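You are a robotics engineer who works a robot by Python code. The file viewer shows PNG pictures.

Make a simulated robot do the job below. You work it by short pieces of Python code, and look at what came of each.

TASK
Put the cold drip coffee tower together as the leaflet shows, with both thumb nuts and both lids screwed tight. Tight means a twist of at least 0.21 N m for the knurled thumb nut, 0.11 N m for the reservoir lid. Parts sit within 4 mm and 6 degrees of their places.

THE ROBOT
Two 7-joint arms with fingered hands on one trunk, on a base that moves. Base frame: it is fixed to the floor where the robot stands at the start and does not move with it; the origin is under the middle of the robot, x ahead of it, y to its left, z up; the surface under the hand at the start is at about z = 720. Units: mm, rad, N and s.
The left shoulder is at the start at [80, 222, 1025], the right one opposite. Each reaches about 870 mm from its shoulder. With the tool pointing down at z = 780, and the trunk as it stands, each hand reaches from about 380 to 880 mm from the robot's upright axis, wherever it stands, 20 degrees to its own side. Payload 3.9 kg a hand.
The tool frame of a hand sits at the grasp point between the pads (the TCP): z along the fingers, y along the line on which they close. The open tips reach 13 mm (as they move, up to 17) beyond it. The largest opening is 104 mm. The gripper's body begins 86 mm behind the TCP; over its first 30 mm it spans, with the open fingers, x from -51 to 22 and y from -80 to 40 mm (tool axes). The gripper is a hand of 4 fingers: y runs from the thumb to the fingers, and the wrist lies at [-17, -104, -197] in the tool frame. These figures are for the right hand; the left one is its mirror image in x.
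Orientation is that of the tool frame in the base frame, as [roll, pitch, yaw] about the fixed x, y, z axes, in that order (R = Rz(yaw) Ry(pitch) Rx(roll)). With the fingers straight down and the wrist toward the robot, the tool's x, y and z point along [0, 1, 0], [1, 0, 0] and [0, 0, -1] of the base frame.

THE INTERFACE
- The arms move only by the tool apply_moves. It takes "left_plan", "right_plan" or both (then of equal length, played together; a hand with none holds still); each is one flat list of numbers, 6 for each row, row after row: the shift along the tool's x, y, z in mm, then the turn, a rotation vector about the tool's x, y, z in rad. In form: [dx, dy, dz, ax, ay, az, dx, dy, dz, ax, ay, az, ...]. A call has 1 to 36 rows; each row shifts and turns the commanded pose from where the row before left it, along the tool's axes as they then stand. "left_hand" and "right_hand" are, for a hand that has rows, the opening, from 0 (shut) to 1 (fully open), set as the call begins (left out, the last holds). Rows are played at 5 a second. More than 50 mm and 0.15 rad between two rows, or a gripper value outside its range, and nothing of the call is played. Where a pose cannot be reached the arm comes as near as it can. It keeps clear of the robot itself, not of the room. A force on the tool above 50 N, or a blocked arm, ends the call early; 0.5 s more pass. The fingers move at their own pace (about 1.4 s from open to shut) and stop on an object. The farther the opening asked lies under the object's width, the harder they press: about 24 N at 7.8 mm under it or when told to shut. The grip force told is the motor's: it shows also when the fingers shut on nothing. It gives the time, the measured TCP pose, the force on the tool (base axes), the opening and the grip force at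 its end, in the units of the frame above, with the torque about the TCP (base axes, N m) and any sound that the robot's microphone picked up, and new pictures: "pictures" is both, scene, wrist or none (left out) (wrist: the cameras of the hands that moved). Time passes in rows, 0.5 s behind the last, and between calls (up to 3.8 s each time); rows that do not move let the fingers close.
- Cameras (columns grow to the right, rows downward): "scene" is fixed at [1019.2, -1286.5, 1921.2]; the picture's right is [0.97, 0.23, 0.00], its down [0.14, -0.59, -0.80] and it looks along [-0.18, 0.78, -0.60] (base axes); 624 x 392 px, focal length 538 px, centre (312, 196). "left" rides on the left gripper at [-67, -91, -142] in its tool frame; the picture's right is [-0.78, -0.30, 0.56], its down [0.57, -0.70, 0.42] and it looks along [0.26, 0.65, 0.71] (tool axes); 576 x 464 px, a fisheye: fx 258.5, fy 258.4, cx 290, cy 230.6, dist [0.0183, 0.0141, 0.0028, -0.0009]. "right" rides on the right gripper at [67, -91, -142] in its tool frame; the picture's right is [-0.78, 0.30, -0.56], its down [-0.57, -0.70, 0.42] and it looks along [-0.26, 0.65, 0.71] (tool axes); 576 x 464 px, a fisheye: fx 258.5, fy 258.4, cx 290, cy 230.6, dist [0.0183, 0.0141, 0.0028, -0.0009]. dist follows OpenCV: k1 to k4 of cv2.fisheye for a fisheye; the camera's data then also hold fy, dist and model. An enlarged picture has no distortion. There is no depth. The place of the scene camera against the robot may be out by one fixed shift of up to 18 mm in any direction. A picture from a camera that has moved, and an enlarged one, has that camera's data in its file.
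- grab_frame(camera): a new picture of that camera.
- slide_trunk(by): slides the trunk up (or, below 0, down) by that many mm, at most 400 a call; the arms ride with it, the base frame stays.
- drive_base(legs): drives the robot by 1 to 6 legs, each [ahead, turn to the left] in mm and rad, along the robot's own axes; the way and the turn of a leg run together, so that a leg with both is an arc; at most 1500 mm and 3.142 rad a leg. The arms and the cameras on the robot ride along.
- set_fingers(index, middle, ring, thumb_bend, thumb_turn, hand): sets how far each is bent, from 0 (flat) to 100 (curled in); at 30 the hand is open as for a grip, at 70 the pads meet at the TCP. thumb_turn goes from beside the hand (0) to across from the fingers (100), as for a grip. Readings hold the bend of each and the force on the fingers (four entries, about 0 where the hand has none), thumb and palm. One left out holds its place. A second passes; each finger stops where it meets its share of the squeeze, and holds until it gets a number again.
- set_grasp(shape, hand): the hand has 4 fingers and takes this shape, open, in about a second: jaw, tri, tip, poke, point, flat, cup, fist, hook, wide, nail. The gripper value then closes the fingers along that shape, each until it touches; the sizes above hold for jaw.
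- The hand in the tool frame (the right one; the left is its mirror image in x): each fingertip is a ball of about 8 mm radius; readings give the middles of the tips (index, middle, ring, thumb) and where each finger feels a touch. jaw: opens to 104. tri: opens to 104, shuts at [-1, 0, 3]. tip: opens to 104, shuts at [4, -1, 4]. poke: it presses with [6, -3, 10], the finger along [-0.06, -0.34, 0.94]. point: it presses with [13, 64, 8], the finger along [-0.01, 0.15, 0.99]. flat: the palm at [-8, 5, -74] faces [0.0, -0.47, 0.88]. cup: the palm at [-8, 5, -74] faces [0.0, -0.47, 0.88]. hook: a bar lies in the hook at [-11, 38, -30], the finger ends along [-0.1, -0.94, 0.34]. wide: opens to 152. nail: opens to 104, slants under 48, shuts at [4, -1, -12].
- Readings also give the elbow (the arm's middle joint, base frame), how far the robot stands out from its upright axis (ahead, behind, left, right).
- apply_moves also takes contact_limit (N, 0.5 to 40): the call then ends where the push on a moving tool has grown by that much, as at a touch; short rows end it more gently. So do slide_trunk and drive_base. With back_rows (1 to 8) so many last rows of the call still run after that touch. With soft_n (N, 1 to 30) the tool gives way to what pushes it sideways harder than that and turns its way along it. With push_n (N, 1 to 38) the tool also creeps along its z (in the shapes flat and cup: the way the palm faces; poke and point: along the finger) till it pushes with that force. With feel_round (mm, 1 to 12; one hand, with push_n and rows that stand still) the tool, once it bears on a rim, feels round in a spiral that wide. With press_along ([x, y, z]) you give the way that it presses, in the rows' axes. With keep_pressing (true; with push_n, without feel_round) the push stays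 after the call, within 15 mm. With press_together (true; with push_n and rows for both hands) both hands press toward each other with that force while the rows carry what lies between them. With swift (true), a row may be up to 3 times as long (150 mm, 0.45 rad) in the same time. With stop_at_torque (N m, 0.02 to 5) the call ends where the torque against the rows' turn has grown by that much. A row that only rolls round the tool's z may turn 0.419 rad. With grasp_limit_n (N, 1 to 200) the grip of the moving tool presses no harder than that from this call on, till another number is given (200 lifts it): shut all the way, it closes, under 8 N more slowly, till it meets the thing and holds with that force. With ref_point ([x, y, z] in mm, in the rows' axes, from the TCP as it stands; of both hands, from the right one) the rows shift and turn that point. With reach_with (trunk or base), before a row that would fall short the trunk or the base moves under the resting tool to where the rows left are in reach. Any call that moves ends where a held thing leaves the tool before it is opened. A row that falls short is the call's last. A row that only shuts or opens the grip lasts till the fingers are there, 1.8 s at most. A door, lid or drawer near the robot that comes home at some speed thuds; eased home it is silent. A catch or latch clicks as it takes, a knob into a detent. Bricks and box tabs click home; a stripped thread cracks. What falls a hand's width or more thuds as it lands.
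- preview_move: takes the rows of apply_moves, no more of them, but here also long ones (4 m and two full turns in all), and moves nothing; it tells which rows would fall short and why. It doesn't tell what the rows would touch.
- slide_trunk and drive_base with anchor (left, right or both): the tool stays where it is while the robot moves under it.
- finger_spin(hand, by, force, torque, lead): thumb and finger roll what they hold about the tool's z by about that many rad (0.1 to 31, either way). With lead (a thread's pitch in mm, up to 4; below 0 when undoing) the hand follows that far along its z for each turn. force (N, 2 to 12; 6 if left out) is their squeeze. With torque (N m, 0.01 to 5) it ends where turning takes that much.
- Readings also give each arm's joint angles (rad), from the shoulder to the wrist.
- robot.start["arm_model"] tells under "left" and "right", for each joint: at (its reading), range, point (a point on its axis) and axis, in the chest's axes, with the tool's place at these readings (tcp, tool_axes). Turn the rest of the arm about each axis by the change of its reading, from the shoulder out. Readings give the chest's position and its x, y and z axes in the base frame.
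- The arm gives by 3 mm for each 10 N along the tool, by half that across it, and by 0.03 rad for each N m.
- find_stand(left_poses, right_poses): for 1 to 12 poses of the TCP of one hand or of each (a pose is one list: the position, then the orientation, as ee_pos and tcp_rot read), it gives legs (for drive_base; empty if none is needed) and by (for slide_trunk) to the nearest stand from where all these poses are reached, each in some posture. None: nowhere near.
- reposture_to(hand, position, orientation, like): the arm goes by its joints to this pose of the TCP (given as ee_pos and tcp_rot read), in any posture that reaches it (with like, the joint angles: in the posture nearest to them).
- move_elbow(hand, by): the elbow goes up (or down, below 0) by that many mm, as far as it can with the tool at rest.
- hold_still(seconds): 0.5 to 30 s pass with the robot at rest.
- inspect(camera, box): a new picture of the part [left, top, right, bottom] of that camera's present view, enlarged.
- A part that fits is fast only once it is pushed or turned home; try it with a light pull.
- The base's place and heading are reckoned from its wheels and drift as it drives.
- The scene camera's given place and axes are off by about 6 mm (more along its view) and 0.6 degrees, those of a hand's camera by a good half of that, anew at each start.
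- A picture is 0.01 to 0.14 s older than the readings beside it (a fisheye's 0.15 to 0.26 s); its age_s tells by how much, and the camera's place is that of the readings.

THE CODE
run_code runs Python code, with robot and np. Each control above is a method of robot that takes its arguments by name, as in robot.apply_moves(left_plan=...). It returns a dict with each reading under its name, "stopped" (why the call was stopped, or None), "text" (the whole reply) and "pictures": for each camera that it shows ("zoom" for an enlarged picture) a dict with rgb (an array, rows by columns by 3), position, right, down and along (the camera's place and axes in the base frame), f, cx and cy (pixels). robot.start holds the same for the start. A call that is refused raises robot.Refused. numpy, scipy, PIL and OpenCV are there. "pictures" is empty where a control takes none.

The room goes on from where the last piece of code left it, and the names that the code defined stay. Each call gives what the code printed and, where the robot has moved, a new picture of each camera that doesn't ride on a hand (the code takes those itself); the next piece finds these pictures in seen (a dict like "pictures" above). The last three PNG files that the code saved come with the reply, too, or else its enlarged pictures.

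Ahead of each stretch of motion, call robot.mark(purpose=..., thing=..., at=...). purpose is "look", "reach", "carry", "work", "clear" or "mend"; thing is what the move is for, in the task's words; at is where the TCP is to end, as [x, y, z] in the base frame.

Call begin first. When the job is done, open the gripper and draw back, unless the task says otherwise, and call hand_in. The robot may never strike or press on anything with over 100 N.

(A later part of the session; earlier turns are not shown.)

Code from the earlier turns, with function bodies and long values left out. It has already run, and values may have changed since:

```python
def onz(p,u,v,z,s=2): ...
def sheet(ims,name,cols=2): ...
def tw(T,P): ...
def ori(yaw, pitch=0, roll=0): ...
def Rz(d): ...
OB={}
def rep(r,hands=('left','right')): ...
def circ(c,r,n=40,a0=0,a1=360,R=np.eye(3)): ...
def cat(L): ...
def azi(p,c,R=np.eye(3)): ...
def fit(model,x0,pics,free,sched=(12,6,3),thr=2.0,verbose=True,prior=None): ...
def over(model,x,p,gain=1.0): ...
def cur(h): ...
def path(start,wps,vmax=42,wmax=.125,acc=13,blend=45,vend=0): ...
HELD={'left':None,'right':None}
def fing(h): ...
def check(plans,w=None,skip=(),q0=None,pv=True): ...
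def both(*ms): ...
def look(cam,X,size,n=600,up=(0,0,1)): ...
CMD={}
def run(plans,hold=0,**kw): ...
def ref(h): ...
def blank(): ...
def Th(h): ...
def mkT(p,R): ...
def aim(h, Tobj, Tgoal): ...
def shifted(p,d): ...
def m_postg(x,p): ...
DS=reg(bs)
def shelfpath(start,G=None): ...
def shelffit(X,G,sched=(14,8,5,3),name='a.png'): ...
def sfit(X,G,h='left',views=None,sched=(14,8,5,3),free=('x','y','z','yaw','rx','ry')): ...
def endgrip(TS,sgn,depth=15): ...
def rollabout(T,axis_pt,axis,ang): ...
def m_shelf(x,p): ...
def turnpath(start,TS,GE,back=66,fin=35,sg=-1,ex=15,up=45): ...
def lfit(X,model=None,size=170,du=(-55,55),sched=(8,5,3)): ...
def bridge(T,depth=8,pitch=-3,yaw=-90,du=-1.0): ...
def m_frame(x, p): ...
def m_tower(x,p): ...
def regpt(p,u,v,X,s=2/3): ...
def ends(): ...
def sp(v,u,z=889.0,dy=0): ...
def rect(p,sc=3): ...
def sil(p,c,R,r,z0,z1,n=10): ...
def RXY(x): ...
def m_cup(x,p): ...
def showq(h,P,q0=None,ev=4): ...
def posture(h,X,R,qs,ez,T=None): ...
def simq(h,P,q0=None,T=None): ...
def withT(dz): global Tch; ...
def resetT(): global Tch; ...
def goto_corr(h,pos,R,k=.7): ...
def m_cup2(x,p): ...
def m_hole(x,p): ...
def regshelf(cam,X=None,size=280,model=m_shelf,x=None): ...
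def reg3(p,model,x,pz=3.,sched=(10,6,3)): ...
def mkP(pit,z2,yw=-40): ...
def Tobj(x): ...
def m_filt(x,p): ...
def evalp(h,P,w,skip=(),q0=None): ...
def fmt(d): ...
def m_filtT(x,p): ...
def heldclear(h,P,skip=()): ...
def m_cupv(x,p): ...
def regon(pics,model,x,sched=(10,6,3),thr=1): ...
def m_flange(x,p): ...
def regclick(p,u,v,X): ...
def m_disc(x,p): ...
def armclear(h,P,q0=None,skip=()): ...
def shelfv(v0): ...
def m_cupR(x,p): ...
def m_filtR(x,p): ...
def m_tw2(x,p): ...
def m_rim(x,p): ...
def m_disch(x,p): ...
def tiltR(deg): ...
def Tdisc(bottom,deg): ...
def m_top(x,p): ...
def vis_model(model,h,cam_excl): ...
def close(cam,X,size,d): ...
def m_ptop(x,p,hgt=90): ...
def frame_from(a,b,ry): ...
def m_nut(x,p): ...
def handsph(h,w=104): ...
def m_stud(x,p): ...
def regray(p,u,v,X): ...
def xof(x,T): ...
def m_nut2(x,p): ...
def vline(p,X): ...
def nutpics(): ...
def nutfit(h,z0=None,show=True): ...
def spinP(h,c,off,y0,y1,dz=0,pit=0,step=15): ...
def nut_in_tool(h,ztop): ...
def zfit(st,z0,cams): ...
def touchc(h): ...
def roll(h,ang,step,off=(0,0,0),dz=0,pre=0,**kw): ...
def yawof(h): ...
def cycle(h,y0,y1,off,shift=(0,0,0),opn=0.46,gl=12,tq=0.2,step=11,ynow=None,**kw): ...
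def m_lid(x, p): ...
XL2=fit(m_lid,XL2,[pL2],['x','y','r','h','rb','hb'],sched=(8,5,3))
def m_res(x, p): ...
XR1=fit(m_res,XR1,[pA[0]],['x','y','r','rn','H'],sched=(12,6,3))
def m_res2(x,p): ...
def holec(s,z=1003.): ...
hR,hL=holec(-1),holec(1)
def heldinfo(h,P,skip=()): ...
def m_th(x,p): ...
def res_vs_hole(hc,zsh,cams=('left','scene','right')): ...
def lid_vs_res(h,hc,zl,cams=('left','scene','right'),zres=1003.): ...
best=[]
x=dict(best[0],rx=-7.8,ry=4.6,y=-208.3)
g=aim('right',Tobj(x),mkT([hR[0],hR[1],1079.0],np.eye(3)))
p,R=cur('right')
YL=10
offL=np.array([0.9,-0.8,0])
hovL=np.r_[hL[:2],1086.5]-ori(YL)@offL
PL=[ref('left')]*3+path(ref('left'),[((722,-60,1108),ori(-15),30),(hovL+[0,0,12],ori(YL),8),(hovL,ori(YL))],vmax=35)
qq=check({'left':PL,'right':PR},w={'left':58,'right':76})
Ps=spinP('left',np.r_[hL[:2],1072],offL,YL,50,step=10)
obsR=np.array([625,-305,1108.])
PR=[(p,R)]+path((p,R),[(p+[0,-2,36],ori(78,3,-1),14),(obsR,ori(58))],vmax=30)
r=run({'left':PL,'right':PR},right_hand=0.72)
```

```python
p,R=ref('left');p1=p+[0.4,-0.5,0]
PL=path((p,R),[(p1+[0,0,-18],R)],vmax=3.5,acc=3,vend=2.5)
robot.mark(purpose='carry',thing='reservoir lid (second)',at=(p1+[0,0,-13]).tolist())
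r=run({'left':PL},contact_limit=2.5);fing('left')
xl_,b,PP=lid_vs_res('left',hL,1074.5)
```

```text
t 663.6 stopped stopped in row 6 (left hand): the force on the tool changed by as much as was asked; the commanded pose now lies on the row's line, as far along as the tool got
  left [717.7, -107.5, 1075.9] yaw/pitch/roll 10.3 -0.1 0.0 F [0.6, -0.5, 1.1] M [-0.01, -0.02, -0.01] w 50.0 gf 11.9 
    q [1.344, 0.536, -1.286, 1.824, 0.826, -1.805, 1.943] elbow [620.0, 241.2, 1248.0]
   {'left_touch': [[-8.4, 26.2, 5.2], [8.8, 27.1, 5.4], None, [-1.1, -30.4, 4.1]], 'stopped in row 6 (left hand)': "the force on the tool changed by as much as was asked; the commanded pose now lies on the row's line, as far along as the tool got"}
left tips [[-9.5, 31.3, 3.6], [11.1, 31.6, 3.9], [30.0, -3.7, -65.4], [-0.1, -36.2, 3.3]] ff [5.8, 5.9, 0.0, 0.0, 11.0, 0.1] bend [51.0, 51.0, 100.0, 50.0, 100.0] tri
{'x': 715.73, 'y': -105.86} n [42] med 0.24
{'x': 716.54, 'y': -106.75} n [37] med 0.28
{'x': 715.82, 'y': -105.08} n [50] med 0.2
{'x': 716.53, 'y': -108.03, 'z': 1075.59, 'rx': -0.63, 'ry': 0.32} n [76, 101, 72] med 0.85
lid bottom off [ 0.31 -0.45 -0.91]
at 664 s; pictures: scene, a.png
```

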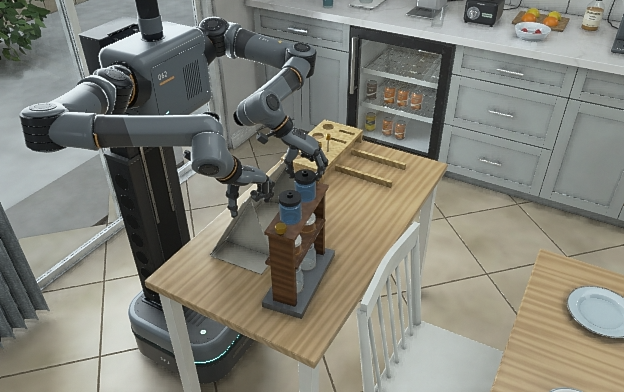

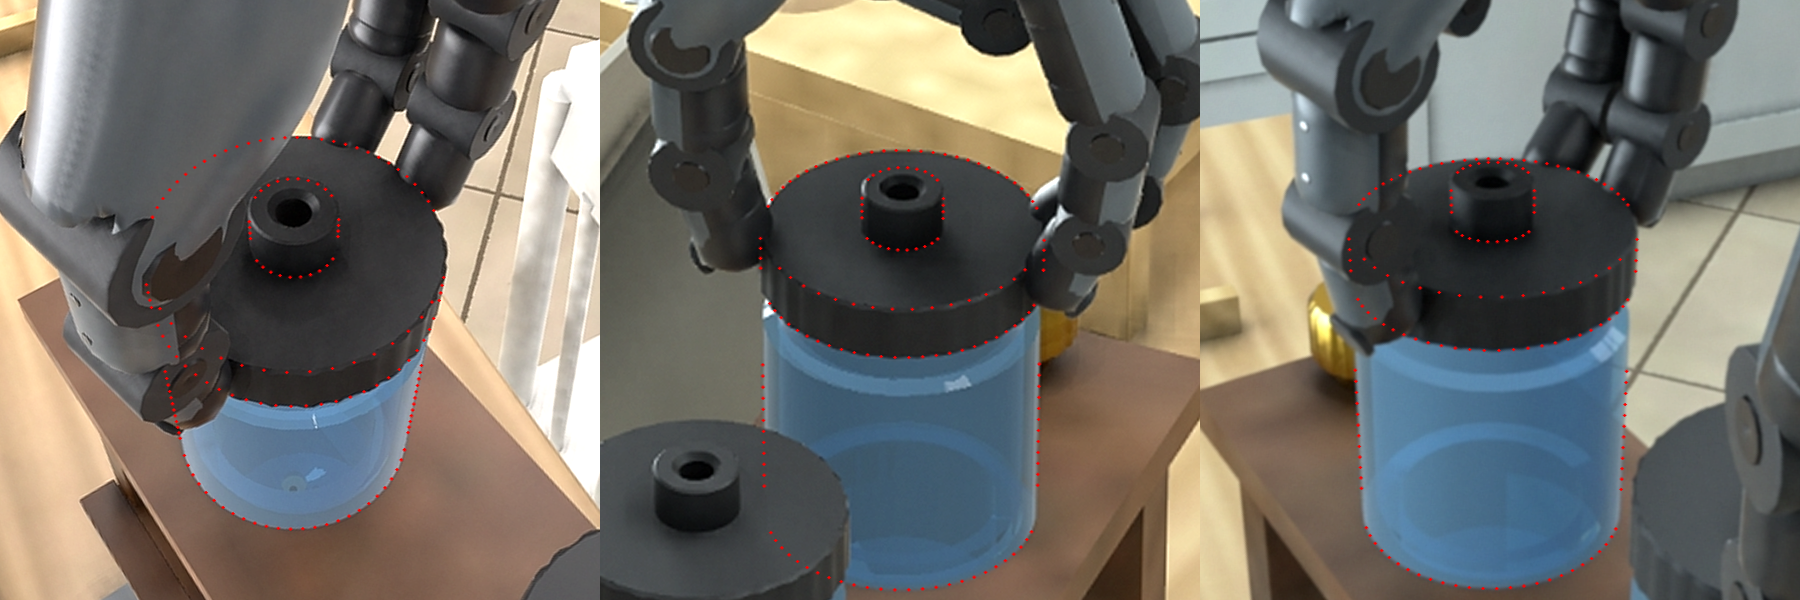

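```python
robot.mark(purpose='work',thing='reservoir lid (left)',at=[716,-108,1074])
offL=(0.9,-1.0,0)
r=roll('left',185,9,off=offL,push_n=4,stop_at_torque=0.15);fing('left');print(touchc('left'),r['left_touch'])
xl_,b,PP=lid_vs_res('left',hL,1074)
```

```text
t 668.5 stopped None
  left [715.3, -104.5, 1073.7] yaw/pitch/roll -174.8 0.1 0.2 F [-0.4, -1.0, 3.0] M [0.0, 0.05, 0.01] w 49.7 gf 12.1 
    q [1.445, 0.293, -1.0, 0.909, 1.948, -1.88, -1.77] elbow [605.8, 169.2, 1265.1]
left tips [[-9.5, 31.3, 3.6], [11.1, 31.6, 3.9], [30.0, -3.7, -65.4], [0.8, -35.4, 2.8]] ff [5.7, 6.4, 0.1, 0.0, 11.6, 0.0] bend [51.0, 51.0, 100.0, 51.0, 100.0] tri
(array([ 2.93, -0.94]), np.float64(29.10968354820853)) [[-7.6, 26.2, 5.4], [10.0, 27.3, 5.0], None, [0.0, -29.9, 3.2]]
{'x': 715.55, 'y': -106.35} n [41] med 0.21
{'x': 716.97, 'y': -106.89} n [38] med 0.21
{'x': 716.33, 'y': -104.8} n [50] med 0.2
{'x': 716.25, 'y': -107.62, 'z': 1073.04, 'rx': -0.1, 'ry': 0.1} n [69, 73, 55] med 0.94
lid bottom off [ 0.08  0.07 -3.46]
at 668 s; pictures: scene, a.png
```

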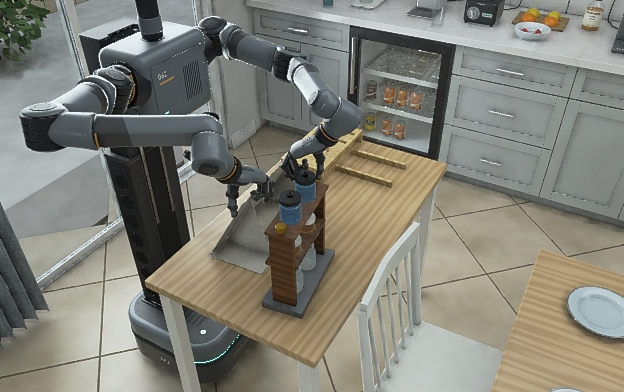

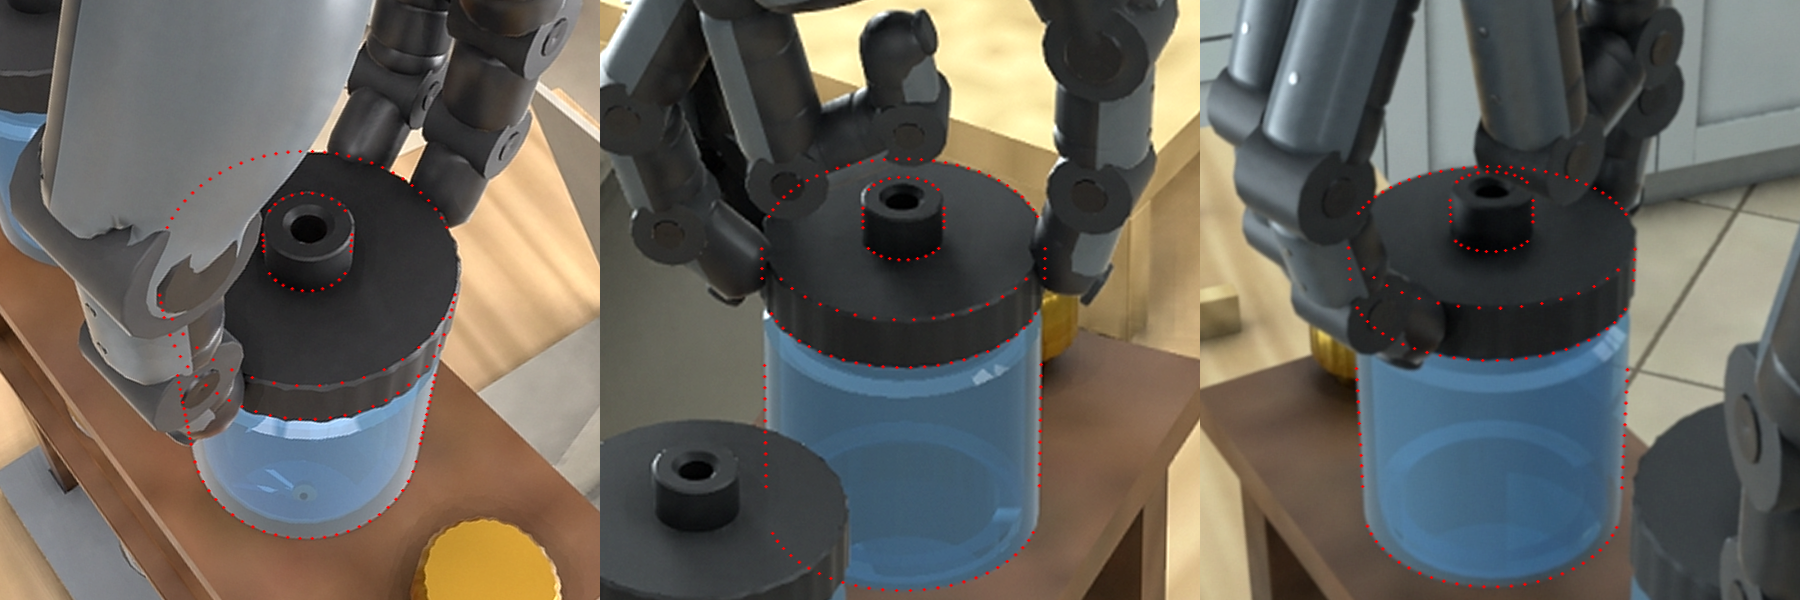

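```python
offL=(1.5,-1.0,0)
r=cycle('left',10,-175,offL,shift=(0,-1.0,-2.0),opn=0.70,gl=14,tq=0.15,step=9,push_n=5);fing('left');print(r['left_touch'])
xl_,b,PP=lid_vs_res('left',hL,1071)
```

```text
t 673.1 stopped None
  left [717.4, -107.8, 1070.3] yaw/pitch/roll 10.2 -0.1 -0.3 F [0.1, 0.1, 0.4] M [-0.03, -0.02, 0.01] w 72.4 gf 0.2 
    q [1.269, 0.499, -1.23, 1.808, 0.745, -1.84, 1.899] elbow [616.9, 243.4, 1228.2]
t 679.2 stopped None
  left [715.6, -105.1, 1065.5] yaw/pitch/roll -174.8 0.1 -0.1 F [2.5, 0.0, 5.1] M [0.02, -0.1, 0.04] w 50.6 gf 13.6 
    q [1.429, 0.274, -0.983, 0.895, 1.915, -1.888, -1.773] elbow [605.6, 166.0, 1263.1]
   centre tool [ 1.5 -0.4] world [ 716.1 -106.5 1065.5]
left tips [[-10.0, 32.8, 4.1], [10.9, 33.6, 3.8], [29.5, -5.0, -64.1], [-0.4, -35.1, 2.9]] ff [6.0, 7.0, 0.0, 0.0, 14.2, 0.0] bend [51.0, 50.0, 100.0, 51.0, 100.0] tri
[[-7.0, 27.9, 3.4], [9.6, 28.0, 3.9], None, [1.2, -29.9, 2.6]]
{'x': 713.93, 'y': -107.58} n [39] med 0.16
{'x': 716.08, 'y': -108.88} n [32] med 0.3
{'x': 715.29, 'y': -106.95} n [49] med 0.31
{'x': 716.08, 'y': -107.69, 'z': 1071.16, 'rx': 0.24, 'ry': 0.83} n [71, 77, 42] med 0.87
lid bottom off [-0.26  0.08 -5.34]
at 679 s; pictures: scene, a.png
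```

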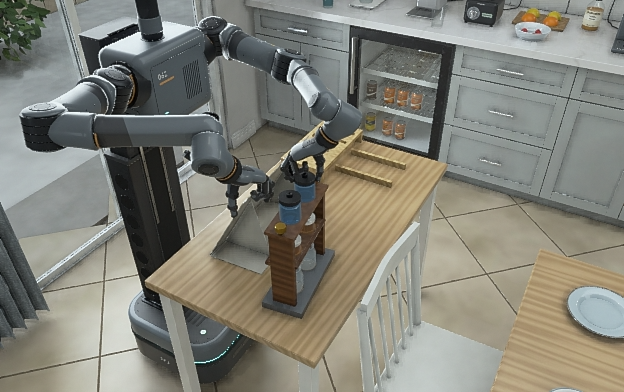

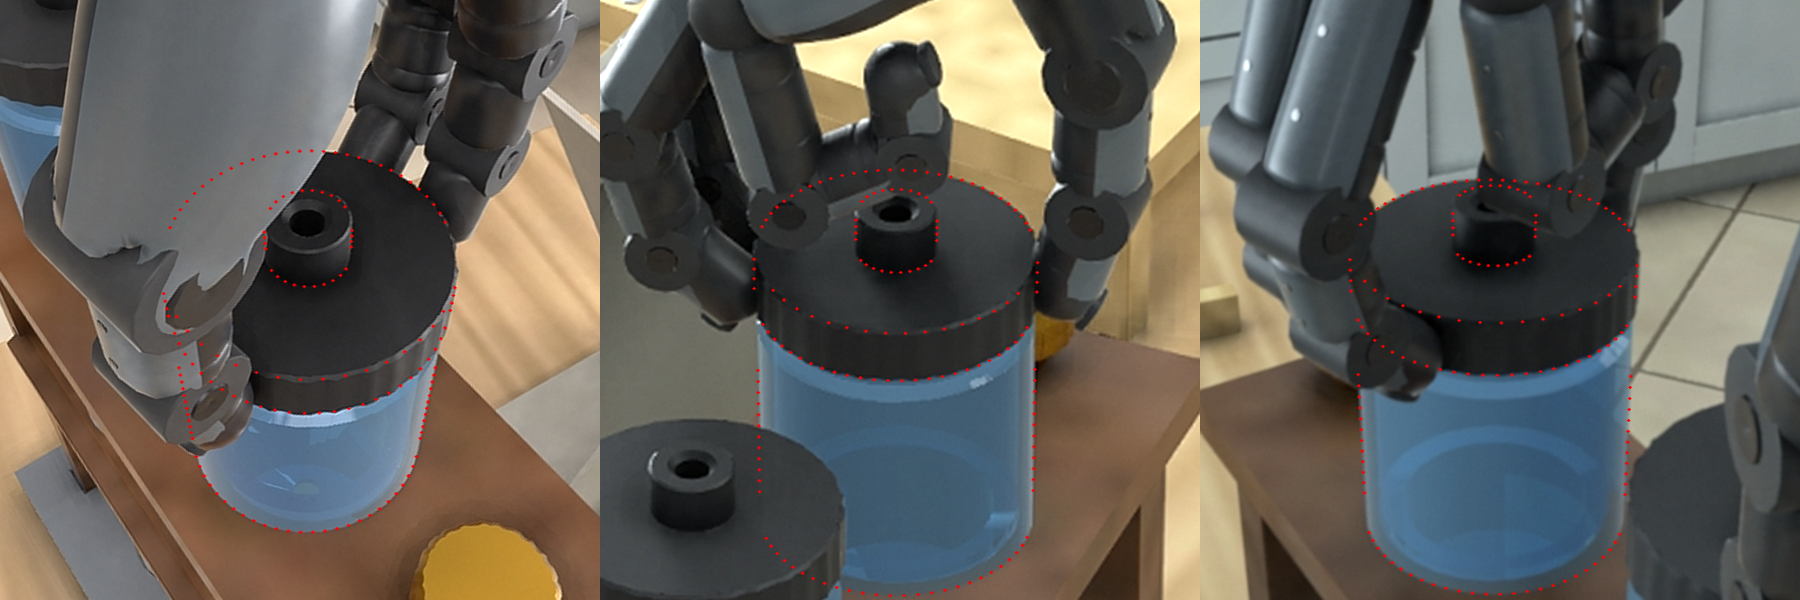

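```python
r=cycle('left',10,-175,offL,shift=(0.5,-0.5,8.0),opn=0.70,gl=24,tq=0.16,step=9,push_n=10);fing('left');print(r['left_touch'])
xl_,b,PP=lid_vs_res('left',hL,1069)
```

```text
t 683.7 stopped None
  left [718.1, -108.8, 1072.4] yaw/pitch/roll 9.9 -0.1 -0.1 F [-0.2, -0.5, 0.5] M [0.02, -0.01, -0.04] w 72.2 gf 0.1 
    q [1.213, 0.466, -1.176, 1.794, 0.679, -1.876, 1.847] elbow [612.9, 237.6, 1213.0]
t 689.8 stopped None
  left [715.3, -105.8, 1067.7] yaw/pitch/roll -174.9 0.1 0.5 F [1.3, -0.3, 10.4] M [0.02, 0.01, 0.15] w 46.3 gf 23.4 
    q [1.419, 0.267, -0.951, 0.894, 1.888, -1.897, -1.773] elbow [601.3, 164.4, 1260.0]
   centre tool [ 1.4 -0.8] world [ 716.3 -107.1 1067.7]
left tips [[-9.7, 30.9, 4.0], [10.8, 32.0, 2.7], [30.6, -4.6, -64.7], [-2.3, -35.7, 3.0]] ff [11.7, 12.0, 0.0, 0.0, 25.1, 0.0] bend [52.0, 52.0, 100.0, 58.0, 99.0] tri
[[-9.4, 26.3, 5.4], [10.3, 27.0, 5.3], None, [-0.5, -30.0, 3.7]]
{'x': 715.35, 'y': -108.4} n [39] med 0.17
{'x': 716.72, 'y': -108.6} n [35] med 0.23
{'x': 714.64, 'y': -107.65} n [44] med 0.24
{'x': 716.18, 'y': -107.82, 'z': 1069.33, 'rx': -0.19, 'ry': 0.19} n [70, 75, 52] med 0.91
lid bottom off [-0.02 -0.15 -7.17]
at 690 s; pictures: scene, a.png
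```

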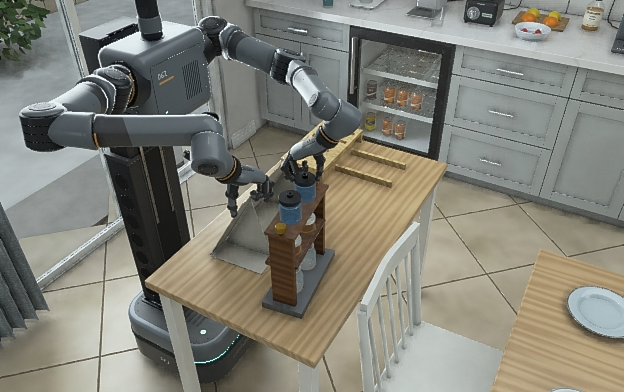

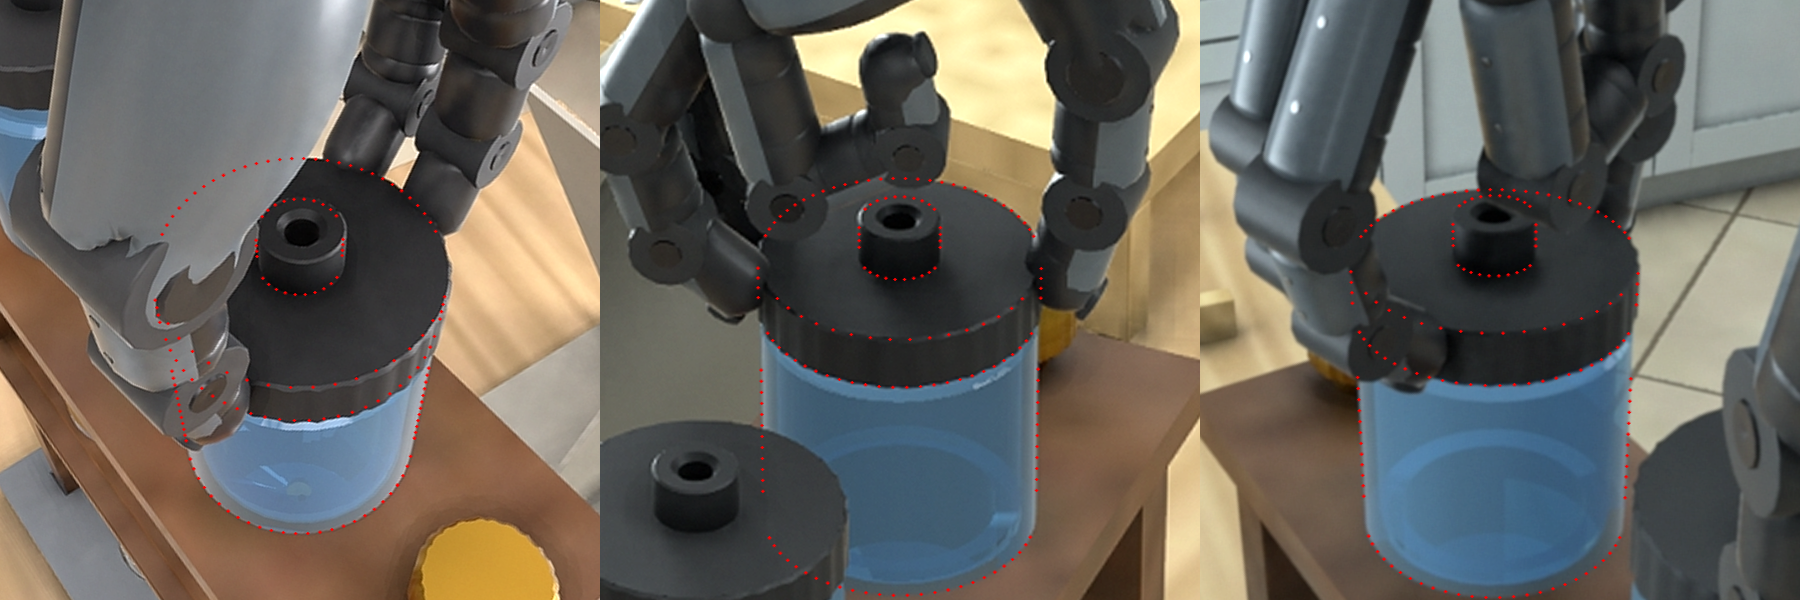

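```python
print(robot.preview_move(left_plan=[0,0,0,0,0,float(np.radians(2.5))]*6)['text'][:300])
r=roll('left',14,2,off=offL,pre=2,push_n=17,stop_at_torque=0.06);fing('left');print(r['left_touch'],r.get('sound'))
xl_,b,PP=lid_vs_res('left',hL,1069)
```

```text
every row is in reach
left fingertips at the last pose, as now bent (base frame): [[687.0, -91.0, 1060.0], [682.0, -111.0, 1061.0], [714.0, -136.0, 1129.0], [750.0, -110.0, 1061.0]]
t 693.1 stopped None
  left [716.4, -105.2, 1065.5] yaw/pitch/roll 171.1 -0.1 -0.2 F [1.9, 2.1, 14.9] M [-0.02, 0.05, 0.06] w 46.4 gf 24.1 
    q [1.482, 0.15, -0.983, 0.721, 1.824, -2.019, -2.042] elbow [588.3, 129.0, 1269.7]
left tips [[-9.7, 30.9, 4.0], [10.8, 32.0, 2.7], [30.6, -4.6, -64.7], [-0.8, -34.9, 3.2]] ff [11.3, 12.7, 0.1, 0.0, 25.0, 0.0] bend [52.0, 52.0, 100.0, 56.0, 100.0] tri
[[-7.2, 26.1, 3.3], [10.1, 26.6, 3.2], None, [-0.2, -29.8, 2.6]] None
{'x': 715.33, 'y': -108.1} n [39] med 0.28
{'x': 716.06, 'y': -108.78} n [35] med 0.34
{'x': 715.47, 'y': -106.34} n [48] med 0.13
{'x': 716.47, 'y': -107.33, 'z': 1069.02, 'rx': -0.46, 'ry': 0.06} n [69, 79, 52] med 0.93
lid bottom off [ 0.31  0.28 -7.48]
at 693 s; pictures: scene, a.png
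```

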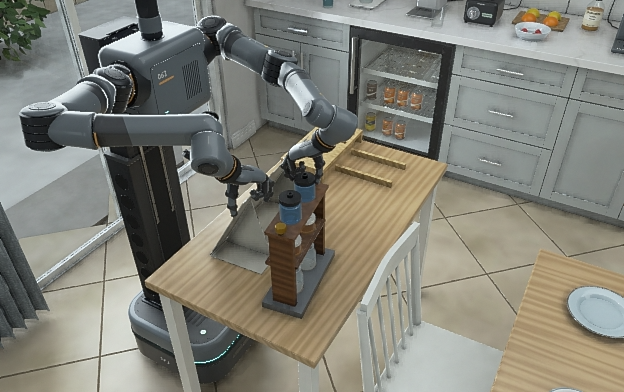

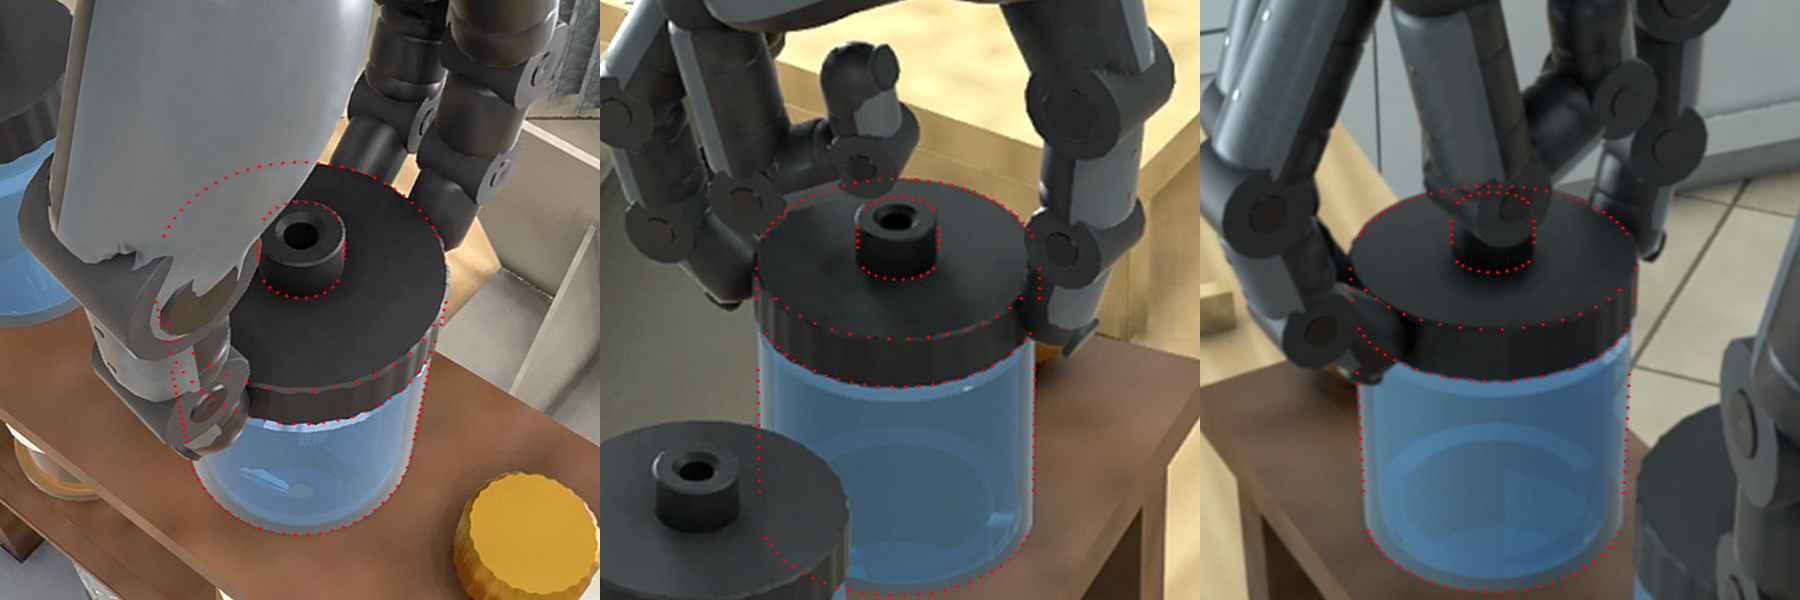

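```python
def cycle2(h,y0,y1,off,cw,zg,ynow,opn=0.70,gl=24,tq=0.18,step=9,lift=6,**kw):
    ang=y0-ynow;n=int(np.ceil(ang/14));p,R=cur(h)
    rows=[0.]*6+[float(x) for x in R.T@np.array([0,0,lift])]+[0,0,-0.1]+[0,0,0,0,0,-float(np.radians(ang)-0.1)/n]*n
    r=robot.apply_moves(**{h+'_plan':rows,h+'_hand':opn},ref_point=[float(x) for x in off]);CMD.pop(h,None);rep(r,(h,))
    if r['stopped']: return r
    p,R=cur(h);d=np.r_[cw[:2],zg]-(p+R@np.array(off));d[:2]*=.7;print('   fix',d.round(1))
    n=int(np.ceil((y0-y1)/step));pre=[0.]*6
    if np.linalg.norm(d)>1.8:
        r=robot.apply_moves(**{h+'_plan':[float(x) for x in R.T@d]+[0,0,0]+[0.]*12,h+'_hand':0.0},grasp_limit_n=gl);rep(r,(h,))
    r=roll(h,y0-y1,step,off=off,pre=1,stop_at_torque=tq,grasp_limit_n=gl,**{h+'_hand':0.0},**kw)
    tc=touchc(h)
    if tc is not None: print('   centre tool',tc[0].round(1),'world',tw(Th(h),np.r_[tc[0],0])[0].round(1))
    print('   sound',[ (k,v) for k,v in r.items() if 'sound' in k or 'heard' in k])
    return r
r=cycle2('left',10,-170,offL,np.array([716.2,-107.5]),1070.5,-188.9,lift=8,push_n=13);fing('left');print(r['left_touch'])
xl_,b,PP=lid_vs_res('left',hL,1068)
```

```text
t 698.0 stopped None
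  left [717.6, -107.8, 1065.6] yaw/pitch/roll 10.0 0.3 -0.1 F [0.4, -0.6, -0.5] M [-0.01, 0.0, -0.04] w 71.4 gf 0.0 
    q [1.227, 0.475, -1.204, 1.799, 0.689, -1.861, 1.869] elbow [615.4, 236.7, 1214.0]
   fix [-0.1 -0.7  4.9]
t 699.1 stopped None
  left [716.4, -109.7, 1069.0] yaw/pitch/roll 9.8 0.3 -0.1 F [-0.1, 0.0, 0.6] M [0.01, 0.01, -0.01] w 54.2 gf 17.8 
    q [1.234, 0.475, -1.197, 1.799, 0.695, -1.866, 1.862] elbow [611.2, 236.4, 1216.7]
t 703.2 stopped stopped in row 11 (left hand): the torque grew by the amount asked; the commanded pose is now the measured one
  left [714.3, -110.4, 1064.5] yaw/pitch/roll -67.4 0.6 -0.1 F [-1.2, 1.5, 3.5] M [-0.01, 0.06, 0.0] w 41.0 gf 24.4 
    q [1.155, 0.812, -1.126, 1.932, 1.084, -1.021, 0.503] elbow [613.0, 335.1, 1231.8]
   centre tool [ 2.8 -0.7] world [ 716.6 -108.6 1064.5]
   sound []
left tips [[-9.4, 28.1, 4.2], [11.0, 29.7, 2.9], [30.4, -3.9, -64.2], [0.0, -32.1, 3.6]] ff [10.9, 12.5, 0.1, 0.0, 25.4, 0.0] bend [55.0, 54.0, 100.0, 59.0, 100.0] tri
[[-8.3, 26.2, 3.0], [11.1, 27.2, 3.3], None, [0.8, -29.8, 2.1]]
{'x': 717.83, 'y': -109.22} n [42] med 0.23
{'x': 718.51, 'y': -108.97} n [31] med 0.23
{'x': 719.49, 'y': -108.02} n [49] med 0.22
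{'x': 716.51, 'y': -107.74, 'z': 1069.14, 'rx': 0.35, 'ry': 0.14} n [59, 52, 76] med 0.88
lid bottom off [ 0.33  0.05 -7.35]
at 703 s; pictures: scene, a.png
```

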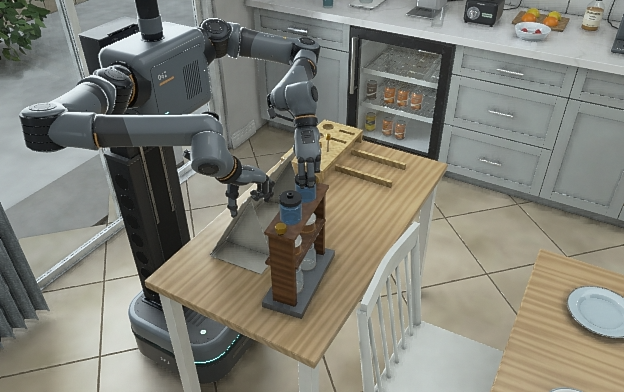

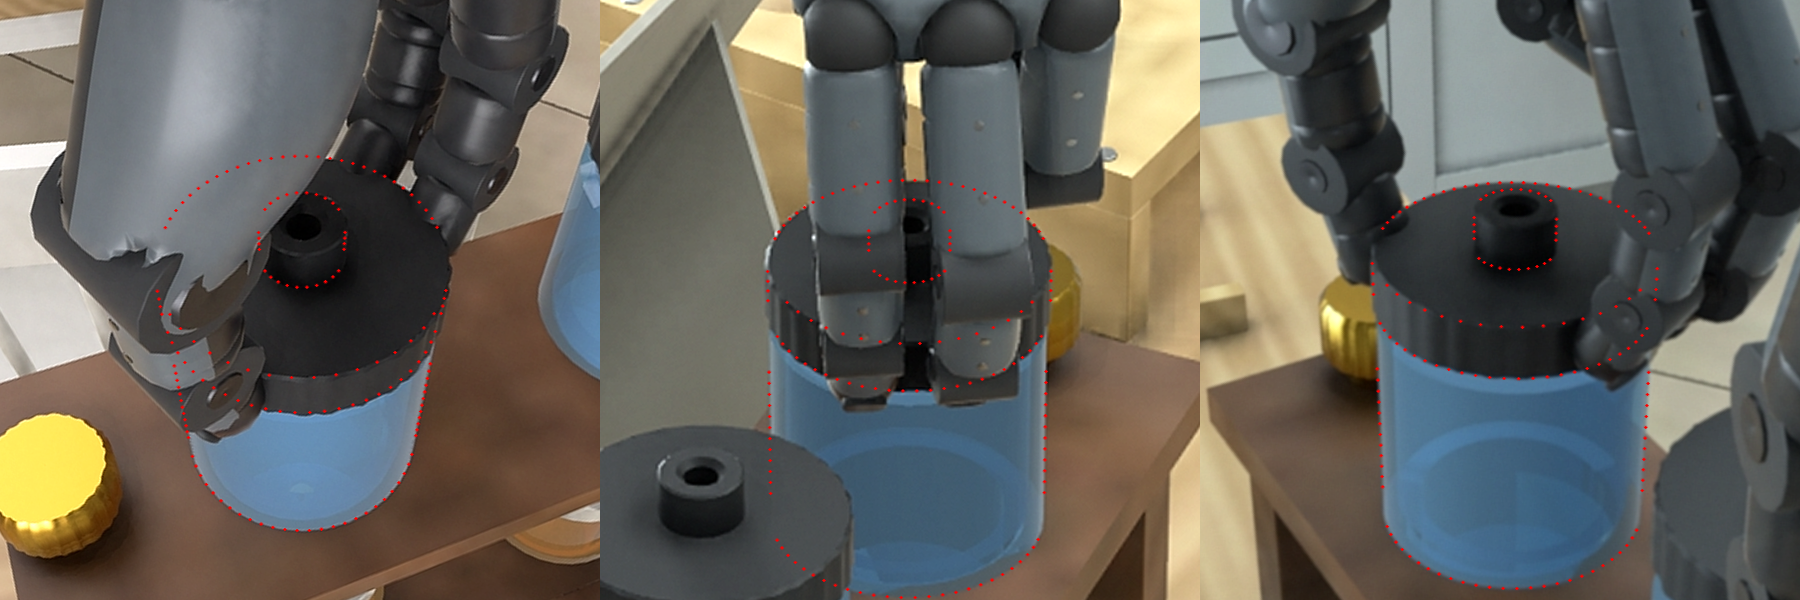

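```python
HELD['left']=None;OB['lidL']=(np.r_[hL[:2],1068],Rz(-8),(27,27,11))
p,R=cur('left');CMD.pop('left',None);waitL=np.array([712,35,1108.])
PL=[(p,R)]+path((p,R),[(p+[0,0,42],ori(-67),14),(waitL,ori(-58))],vmax=32)
offR=np.array([-2.5,-0.8,0]);hovR=np.r_[hR[:2],1108]-ori(125)@offR+[0,-2,0]
PR=[ref('right')]*3+path(ref('right'),[(hovR,ori(125))],vmax=35)
print(fmt(evalp('left',PL[4:],74)));print(fmt(evalp('right',PR,76)))
qq=check({'left':PL,'right':PR},w={'left':74,'right':76})
Ps=spinP('right',np.r_[hR[:2],1072],offR,125,-78,step=10)
check({'left':[PL[-1]],'right':Ps},w={'left':74,'right':76},q0=qq,skip=('resR','lidR'));showq('right',Ps,qq['right'],3)
```

```text
J4 2.29 J6 1.02 dq 0.09 lim 0.22 cl 16 em 0.0003 q [ 1.    1.3  -0.94  2.29  1.22 -1.02  0.56] el [ 552.  463. 1280.]
J4 1.91 J6 1.03 dq 0.09 lim 0.21 cl 13 em 0.0008 q [ 1.42  0.83 -1.13  1.22  2.2  -1.8  -1.69] el [ 423. -342. 1305.]
rows 16 {('left', 'hand'): (-3, 'lidL', 49, 'row 1'), ('left', 'arm'): (151, 'lidL', 15, 'row 1'), ('right', 'hand'): (13, 'lidR', 34, 'row 7'), ('right', 'arm'): (182, 'lidR', 14, 'row 16')} between arms 105
   left end q [ 1.    1.3  -0.93  2.29  1.22 -1.02  0.56] elbow [ 552.  463. 1280.] limit margin 0.22
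   right end q [ 1.42  0.83 -1.13  1.22  2.2  -1.8  -1.69] elbow [ 423. -342. 1305.] limit margin 0.21
   every row is in reach
rows 21 {('left', 'hand'): (68, 'lidL', 42, 'row 1'), ('left', 'arm'): (263, 'sheet', 11, 'row 1'), ('right', 'hand'): (18, 'lidL', 41, 'row 6'), ('right', 'arm'): (147, 'lidL', 15, 'row 21')} between arms 73
   left end q [ 1.    1.3  -0.93  2.29  1.22 -1.02  0.56] elbow [ 552.  463. 1280.] limit margin 0.22
   right end q [ 1.43  0.89 -1.43  1.91  1.11 -1.85  2.35] elbow [ 411. -354. 1307.] limit margin 0.16
     3 [ 698. -210. 1072.] [ 1.31  1.   -1.15  1.46  2.19 -1.4  -1.3 ] [ 381. -380. 1296.]
     6 [ 698. -209. 1072.] [ 1.3   1.19 -1.22  1.74  2.07 -1.02 -0.78] [ 337. -407. 1312.]
     9 [ 699. -208. 1072.] [ 1.37  1.33 -1.4   2.    1.66 -0.72 -0.01] [ 307. -417. 1335.]
     12 [ 701. -208. 1072.] [ 1.37  1.34 -1.49  2.14  1.07 -0.81  0.89] [ 303. -418. 1335.]
     15 [ 702. -208. 1072.] [ 1.37  1.24 -1.48  2.16  0.87 -1.17  1.5 ] [ 330. -409. 1325.]
     18 [ 703. -209. 1072.] [ 1.41  1.07 -1.47  2.08  0.93 -1.55  1.95] [ 372. -385. 1317.]
     21 [ 703. -211. 1072.] [ 1.43  0.89 -1.43  1.91  1.11 -1.85  2.35] [ 411. -354. 1307.]
at 703 s; pictures: scene
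```

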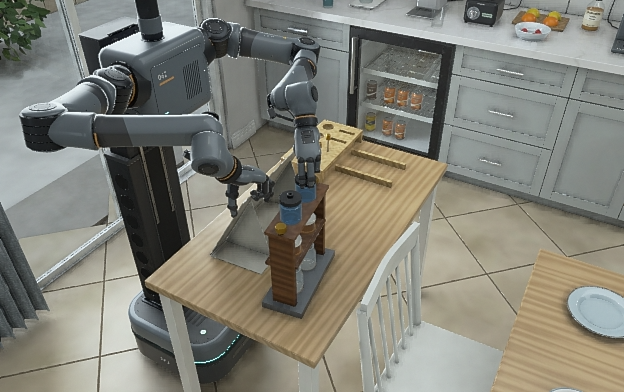

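```python
robot.mark(purpose='reach',thing='reservoir lid (right)',at=hovR.tolist())
r=run({'left':PL,'right':PR},left_hand=0.70,right_hand=0.76)
def lidfit(hc,zl,cams=('left','scene','right'),name='a.png'):
    c=np.r_[hc[:2],1050];pp=[close(cn,c,125,DS if cn=='scene' else np.zeros(3)) for cn in cams];xr=dict(XR1,x=hc[0],y=hc[1],z=1003.);P=[];raw=[]
    def m_body(x,p):
        R=RXY(x);c=np.array([x['x'],x['y'],x['z']]);a=azi(p,c,R);return cat([circ(c,x['r'],26,a-72,a+72,R=R)]+sil(p,c,R,x['r'],4,40,12))
    for p in pp:
        y=fit(vis_model(m_body,['left','right'],0),xr,[p],['x','y'],sched=(20,10,5,3),prior={'x':3,'y':3});raw.append([y['x'],y['y']])
        P.append(shifted(p,np.array([xr['x']-y['x'],xr['y']-y['y'],0])))
    x=dict(XL2,x=hc[0],y=hc[1],z=zl,rx=0,ry=0,r=29.7,hb=10.3)
    vm=vis_model(m_lid,['left','right'],-2)
    x=fit(vm,x,P,['x','y','z'],sched=(15,10,6),verbose=False,thr=.7);x=fit(vm,x,P,['x','y','z','rx','ry'],sched=(8,5,3),thr=.7)
    sheet([over(both((m_lid,x),(m_body,xr)),x,p,1.3) for p in P],name,len(P));return x,np.array(raw),pp
xa,raw,pp=lidfit(hR,1075);xb,rawb,ppb=lidfit(hL,1069,name='b.png')
yo=fit(vis_model(m_lid,['right'],-2),dict(xa,rx=0,ry=0),[pp[2]],['x','y'],sched=(15,8,4),thr=.7);print(tw(np.linalg.inv(Th('right')),[yo['x'],yo['y'],1072]))
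```

```text
t 708.0 stopped None
  left [714.7, 34.6, 1106.6] yaw/pitch/roll -58.1 -0.0 0.2 F [0.4, 0.8, 0.2] M [0.01, 0.03, 0.0] w 70.7 gf 0.0 
    q [0.991, 1.3, -0.941, 2.288, 1.21, -1.016, 0.555] elbow [553.6, 460.5, 1279.4]
  right [697.8, -211.8, 1107.5] yaw/pitch/roll 124.8 0.3 0.0 F [-0.1, 0.0, -0.3] M [-0.01, 0.0, 0.0] w 78.1 gf 0.0 
    q [1.414, 0.831, -1.133, 1.225, 2.204, -1.787, -1.689] elbow [422.9, -341.7, 1306.5]
   miss [ 2.7 -0.4 -1.4] [ 0.15 -0.18 -0.14]
   miss [ 0.06  1.47 -0.5 ] [ 0.26  0.18 -0.24]
{'x': 701.87, 'y': -212.4} n [47] med 0.19
{'x': 700.9, 'y': -207.52} n [42] med 0.56
{'x': 701.12, 'y': -209.23} n [44] med 0.46
{'x': 700.45, 'y': -211.03, 'z': 1074.89, 'rx': 0.69, 'ry': -1.26} n [82, 53, 81] med 1.05
{'x': 718.04, 'y': -109.76} n [50] med 0.1
{'x': 718.1, 'y': -108.74} n [31] med 0.1
{'x': 717.04, 'y': -107.48} n [16] med 0.1
{'x': 716.22, 'y': -107.72, 'z': 1069.12, 'rx': -0.39, 'ry': 0.06} n [108, 81, 7] med 0.46
{'x': 701.29, 'y': -209.61} n [89] med 1.21
[[-4.11 -0.39 35.5 ]]
at 708 s; pictures: scene, a.png, b.png
```

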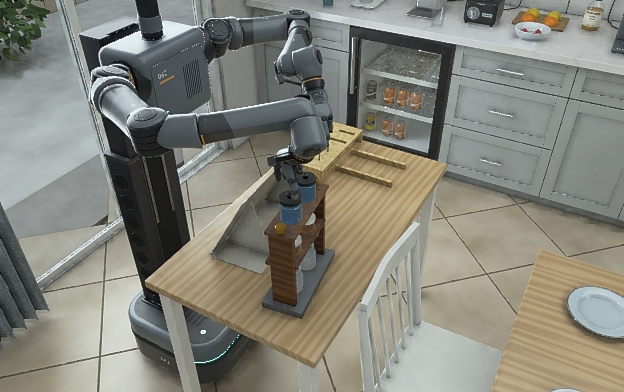

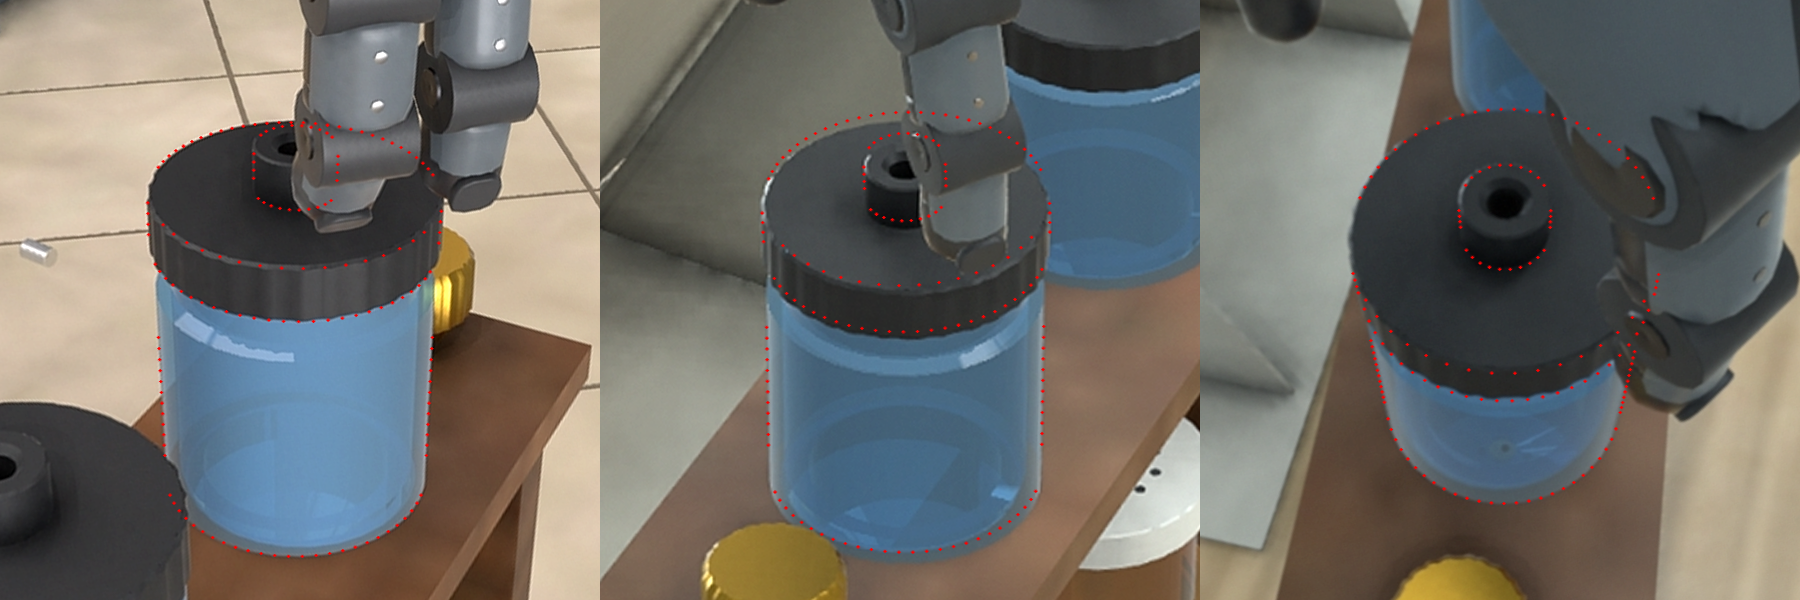

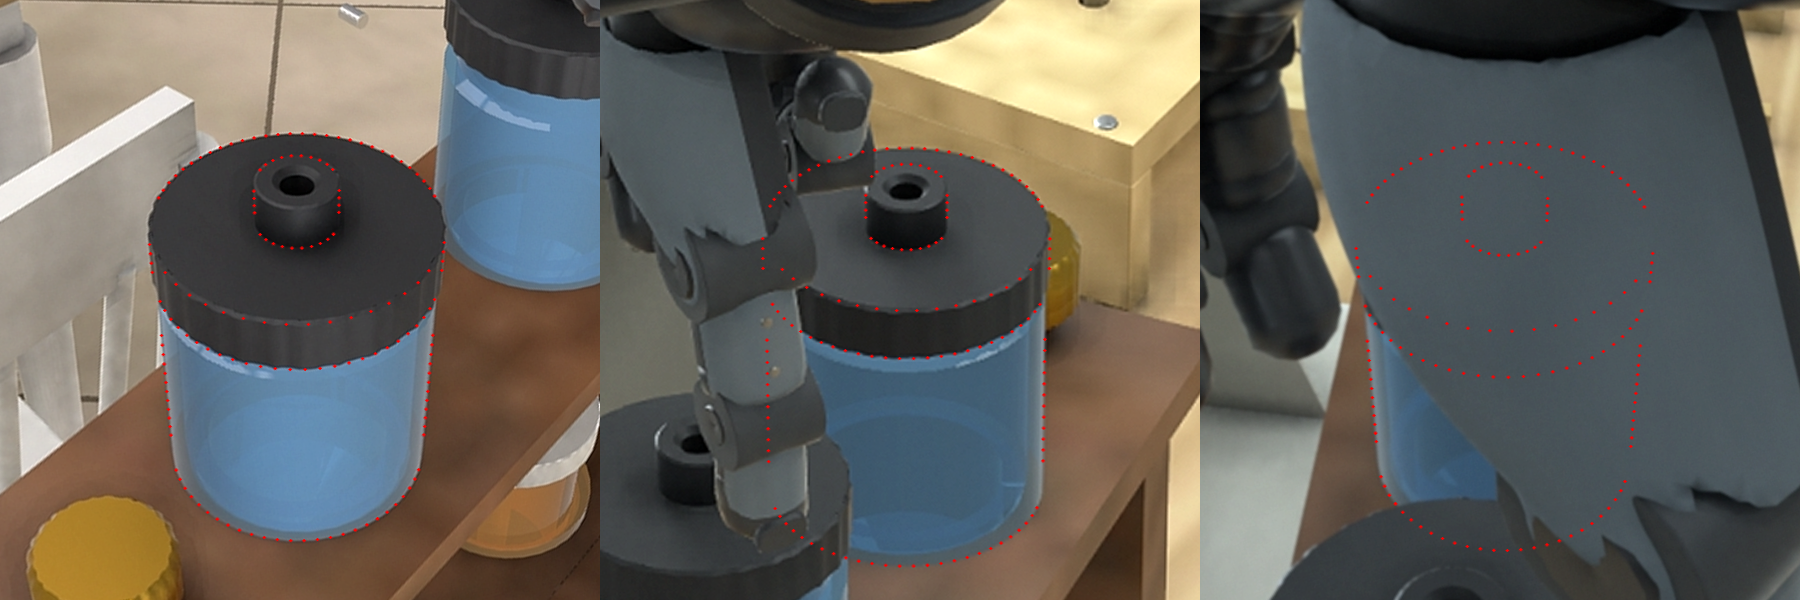

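```python
X=onz(pp[0],35,250,20,1);print(X)
ims=[look('left',X,200),look('scene',X,400)]
def pix(p,X):
    d=np.array(X)-p['position'];return p['cx']+p['f']*(d@p['right'])/(d@p['along']),p['cy']+p['f']*(d@p['down'])/(d@p['along'])
print(pix(robot.start['pictures']['scene'],X))
sheet(ims,'c.png',2);blank()
```

```text
[ 1553.9  -1705.98    20.  ]
(np.float64(629.9459896658889), np.float64(1568.8477394778324))
at 708 s; pictures: c.png, n.png
```

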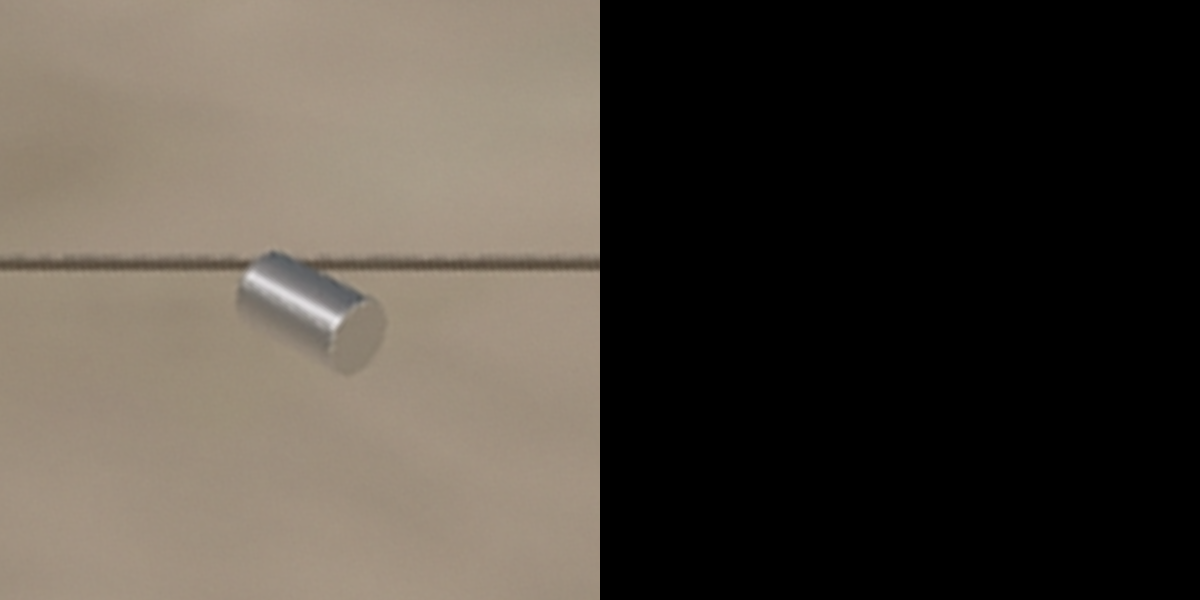

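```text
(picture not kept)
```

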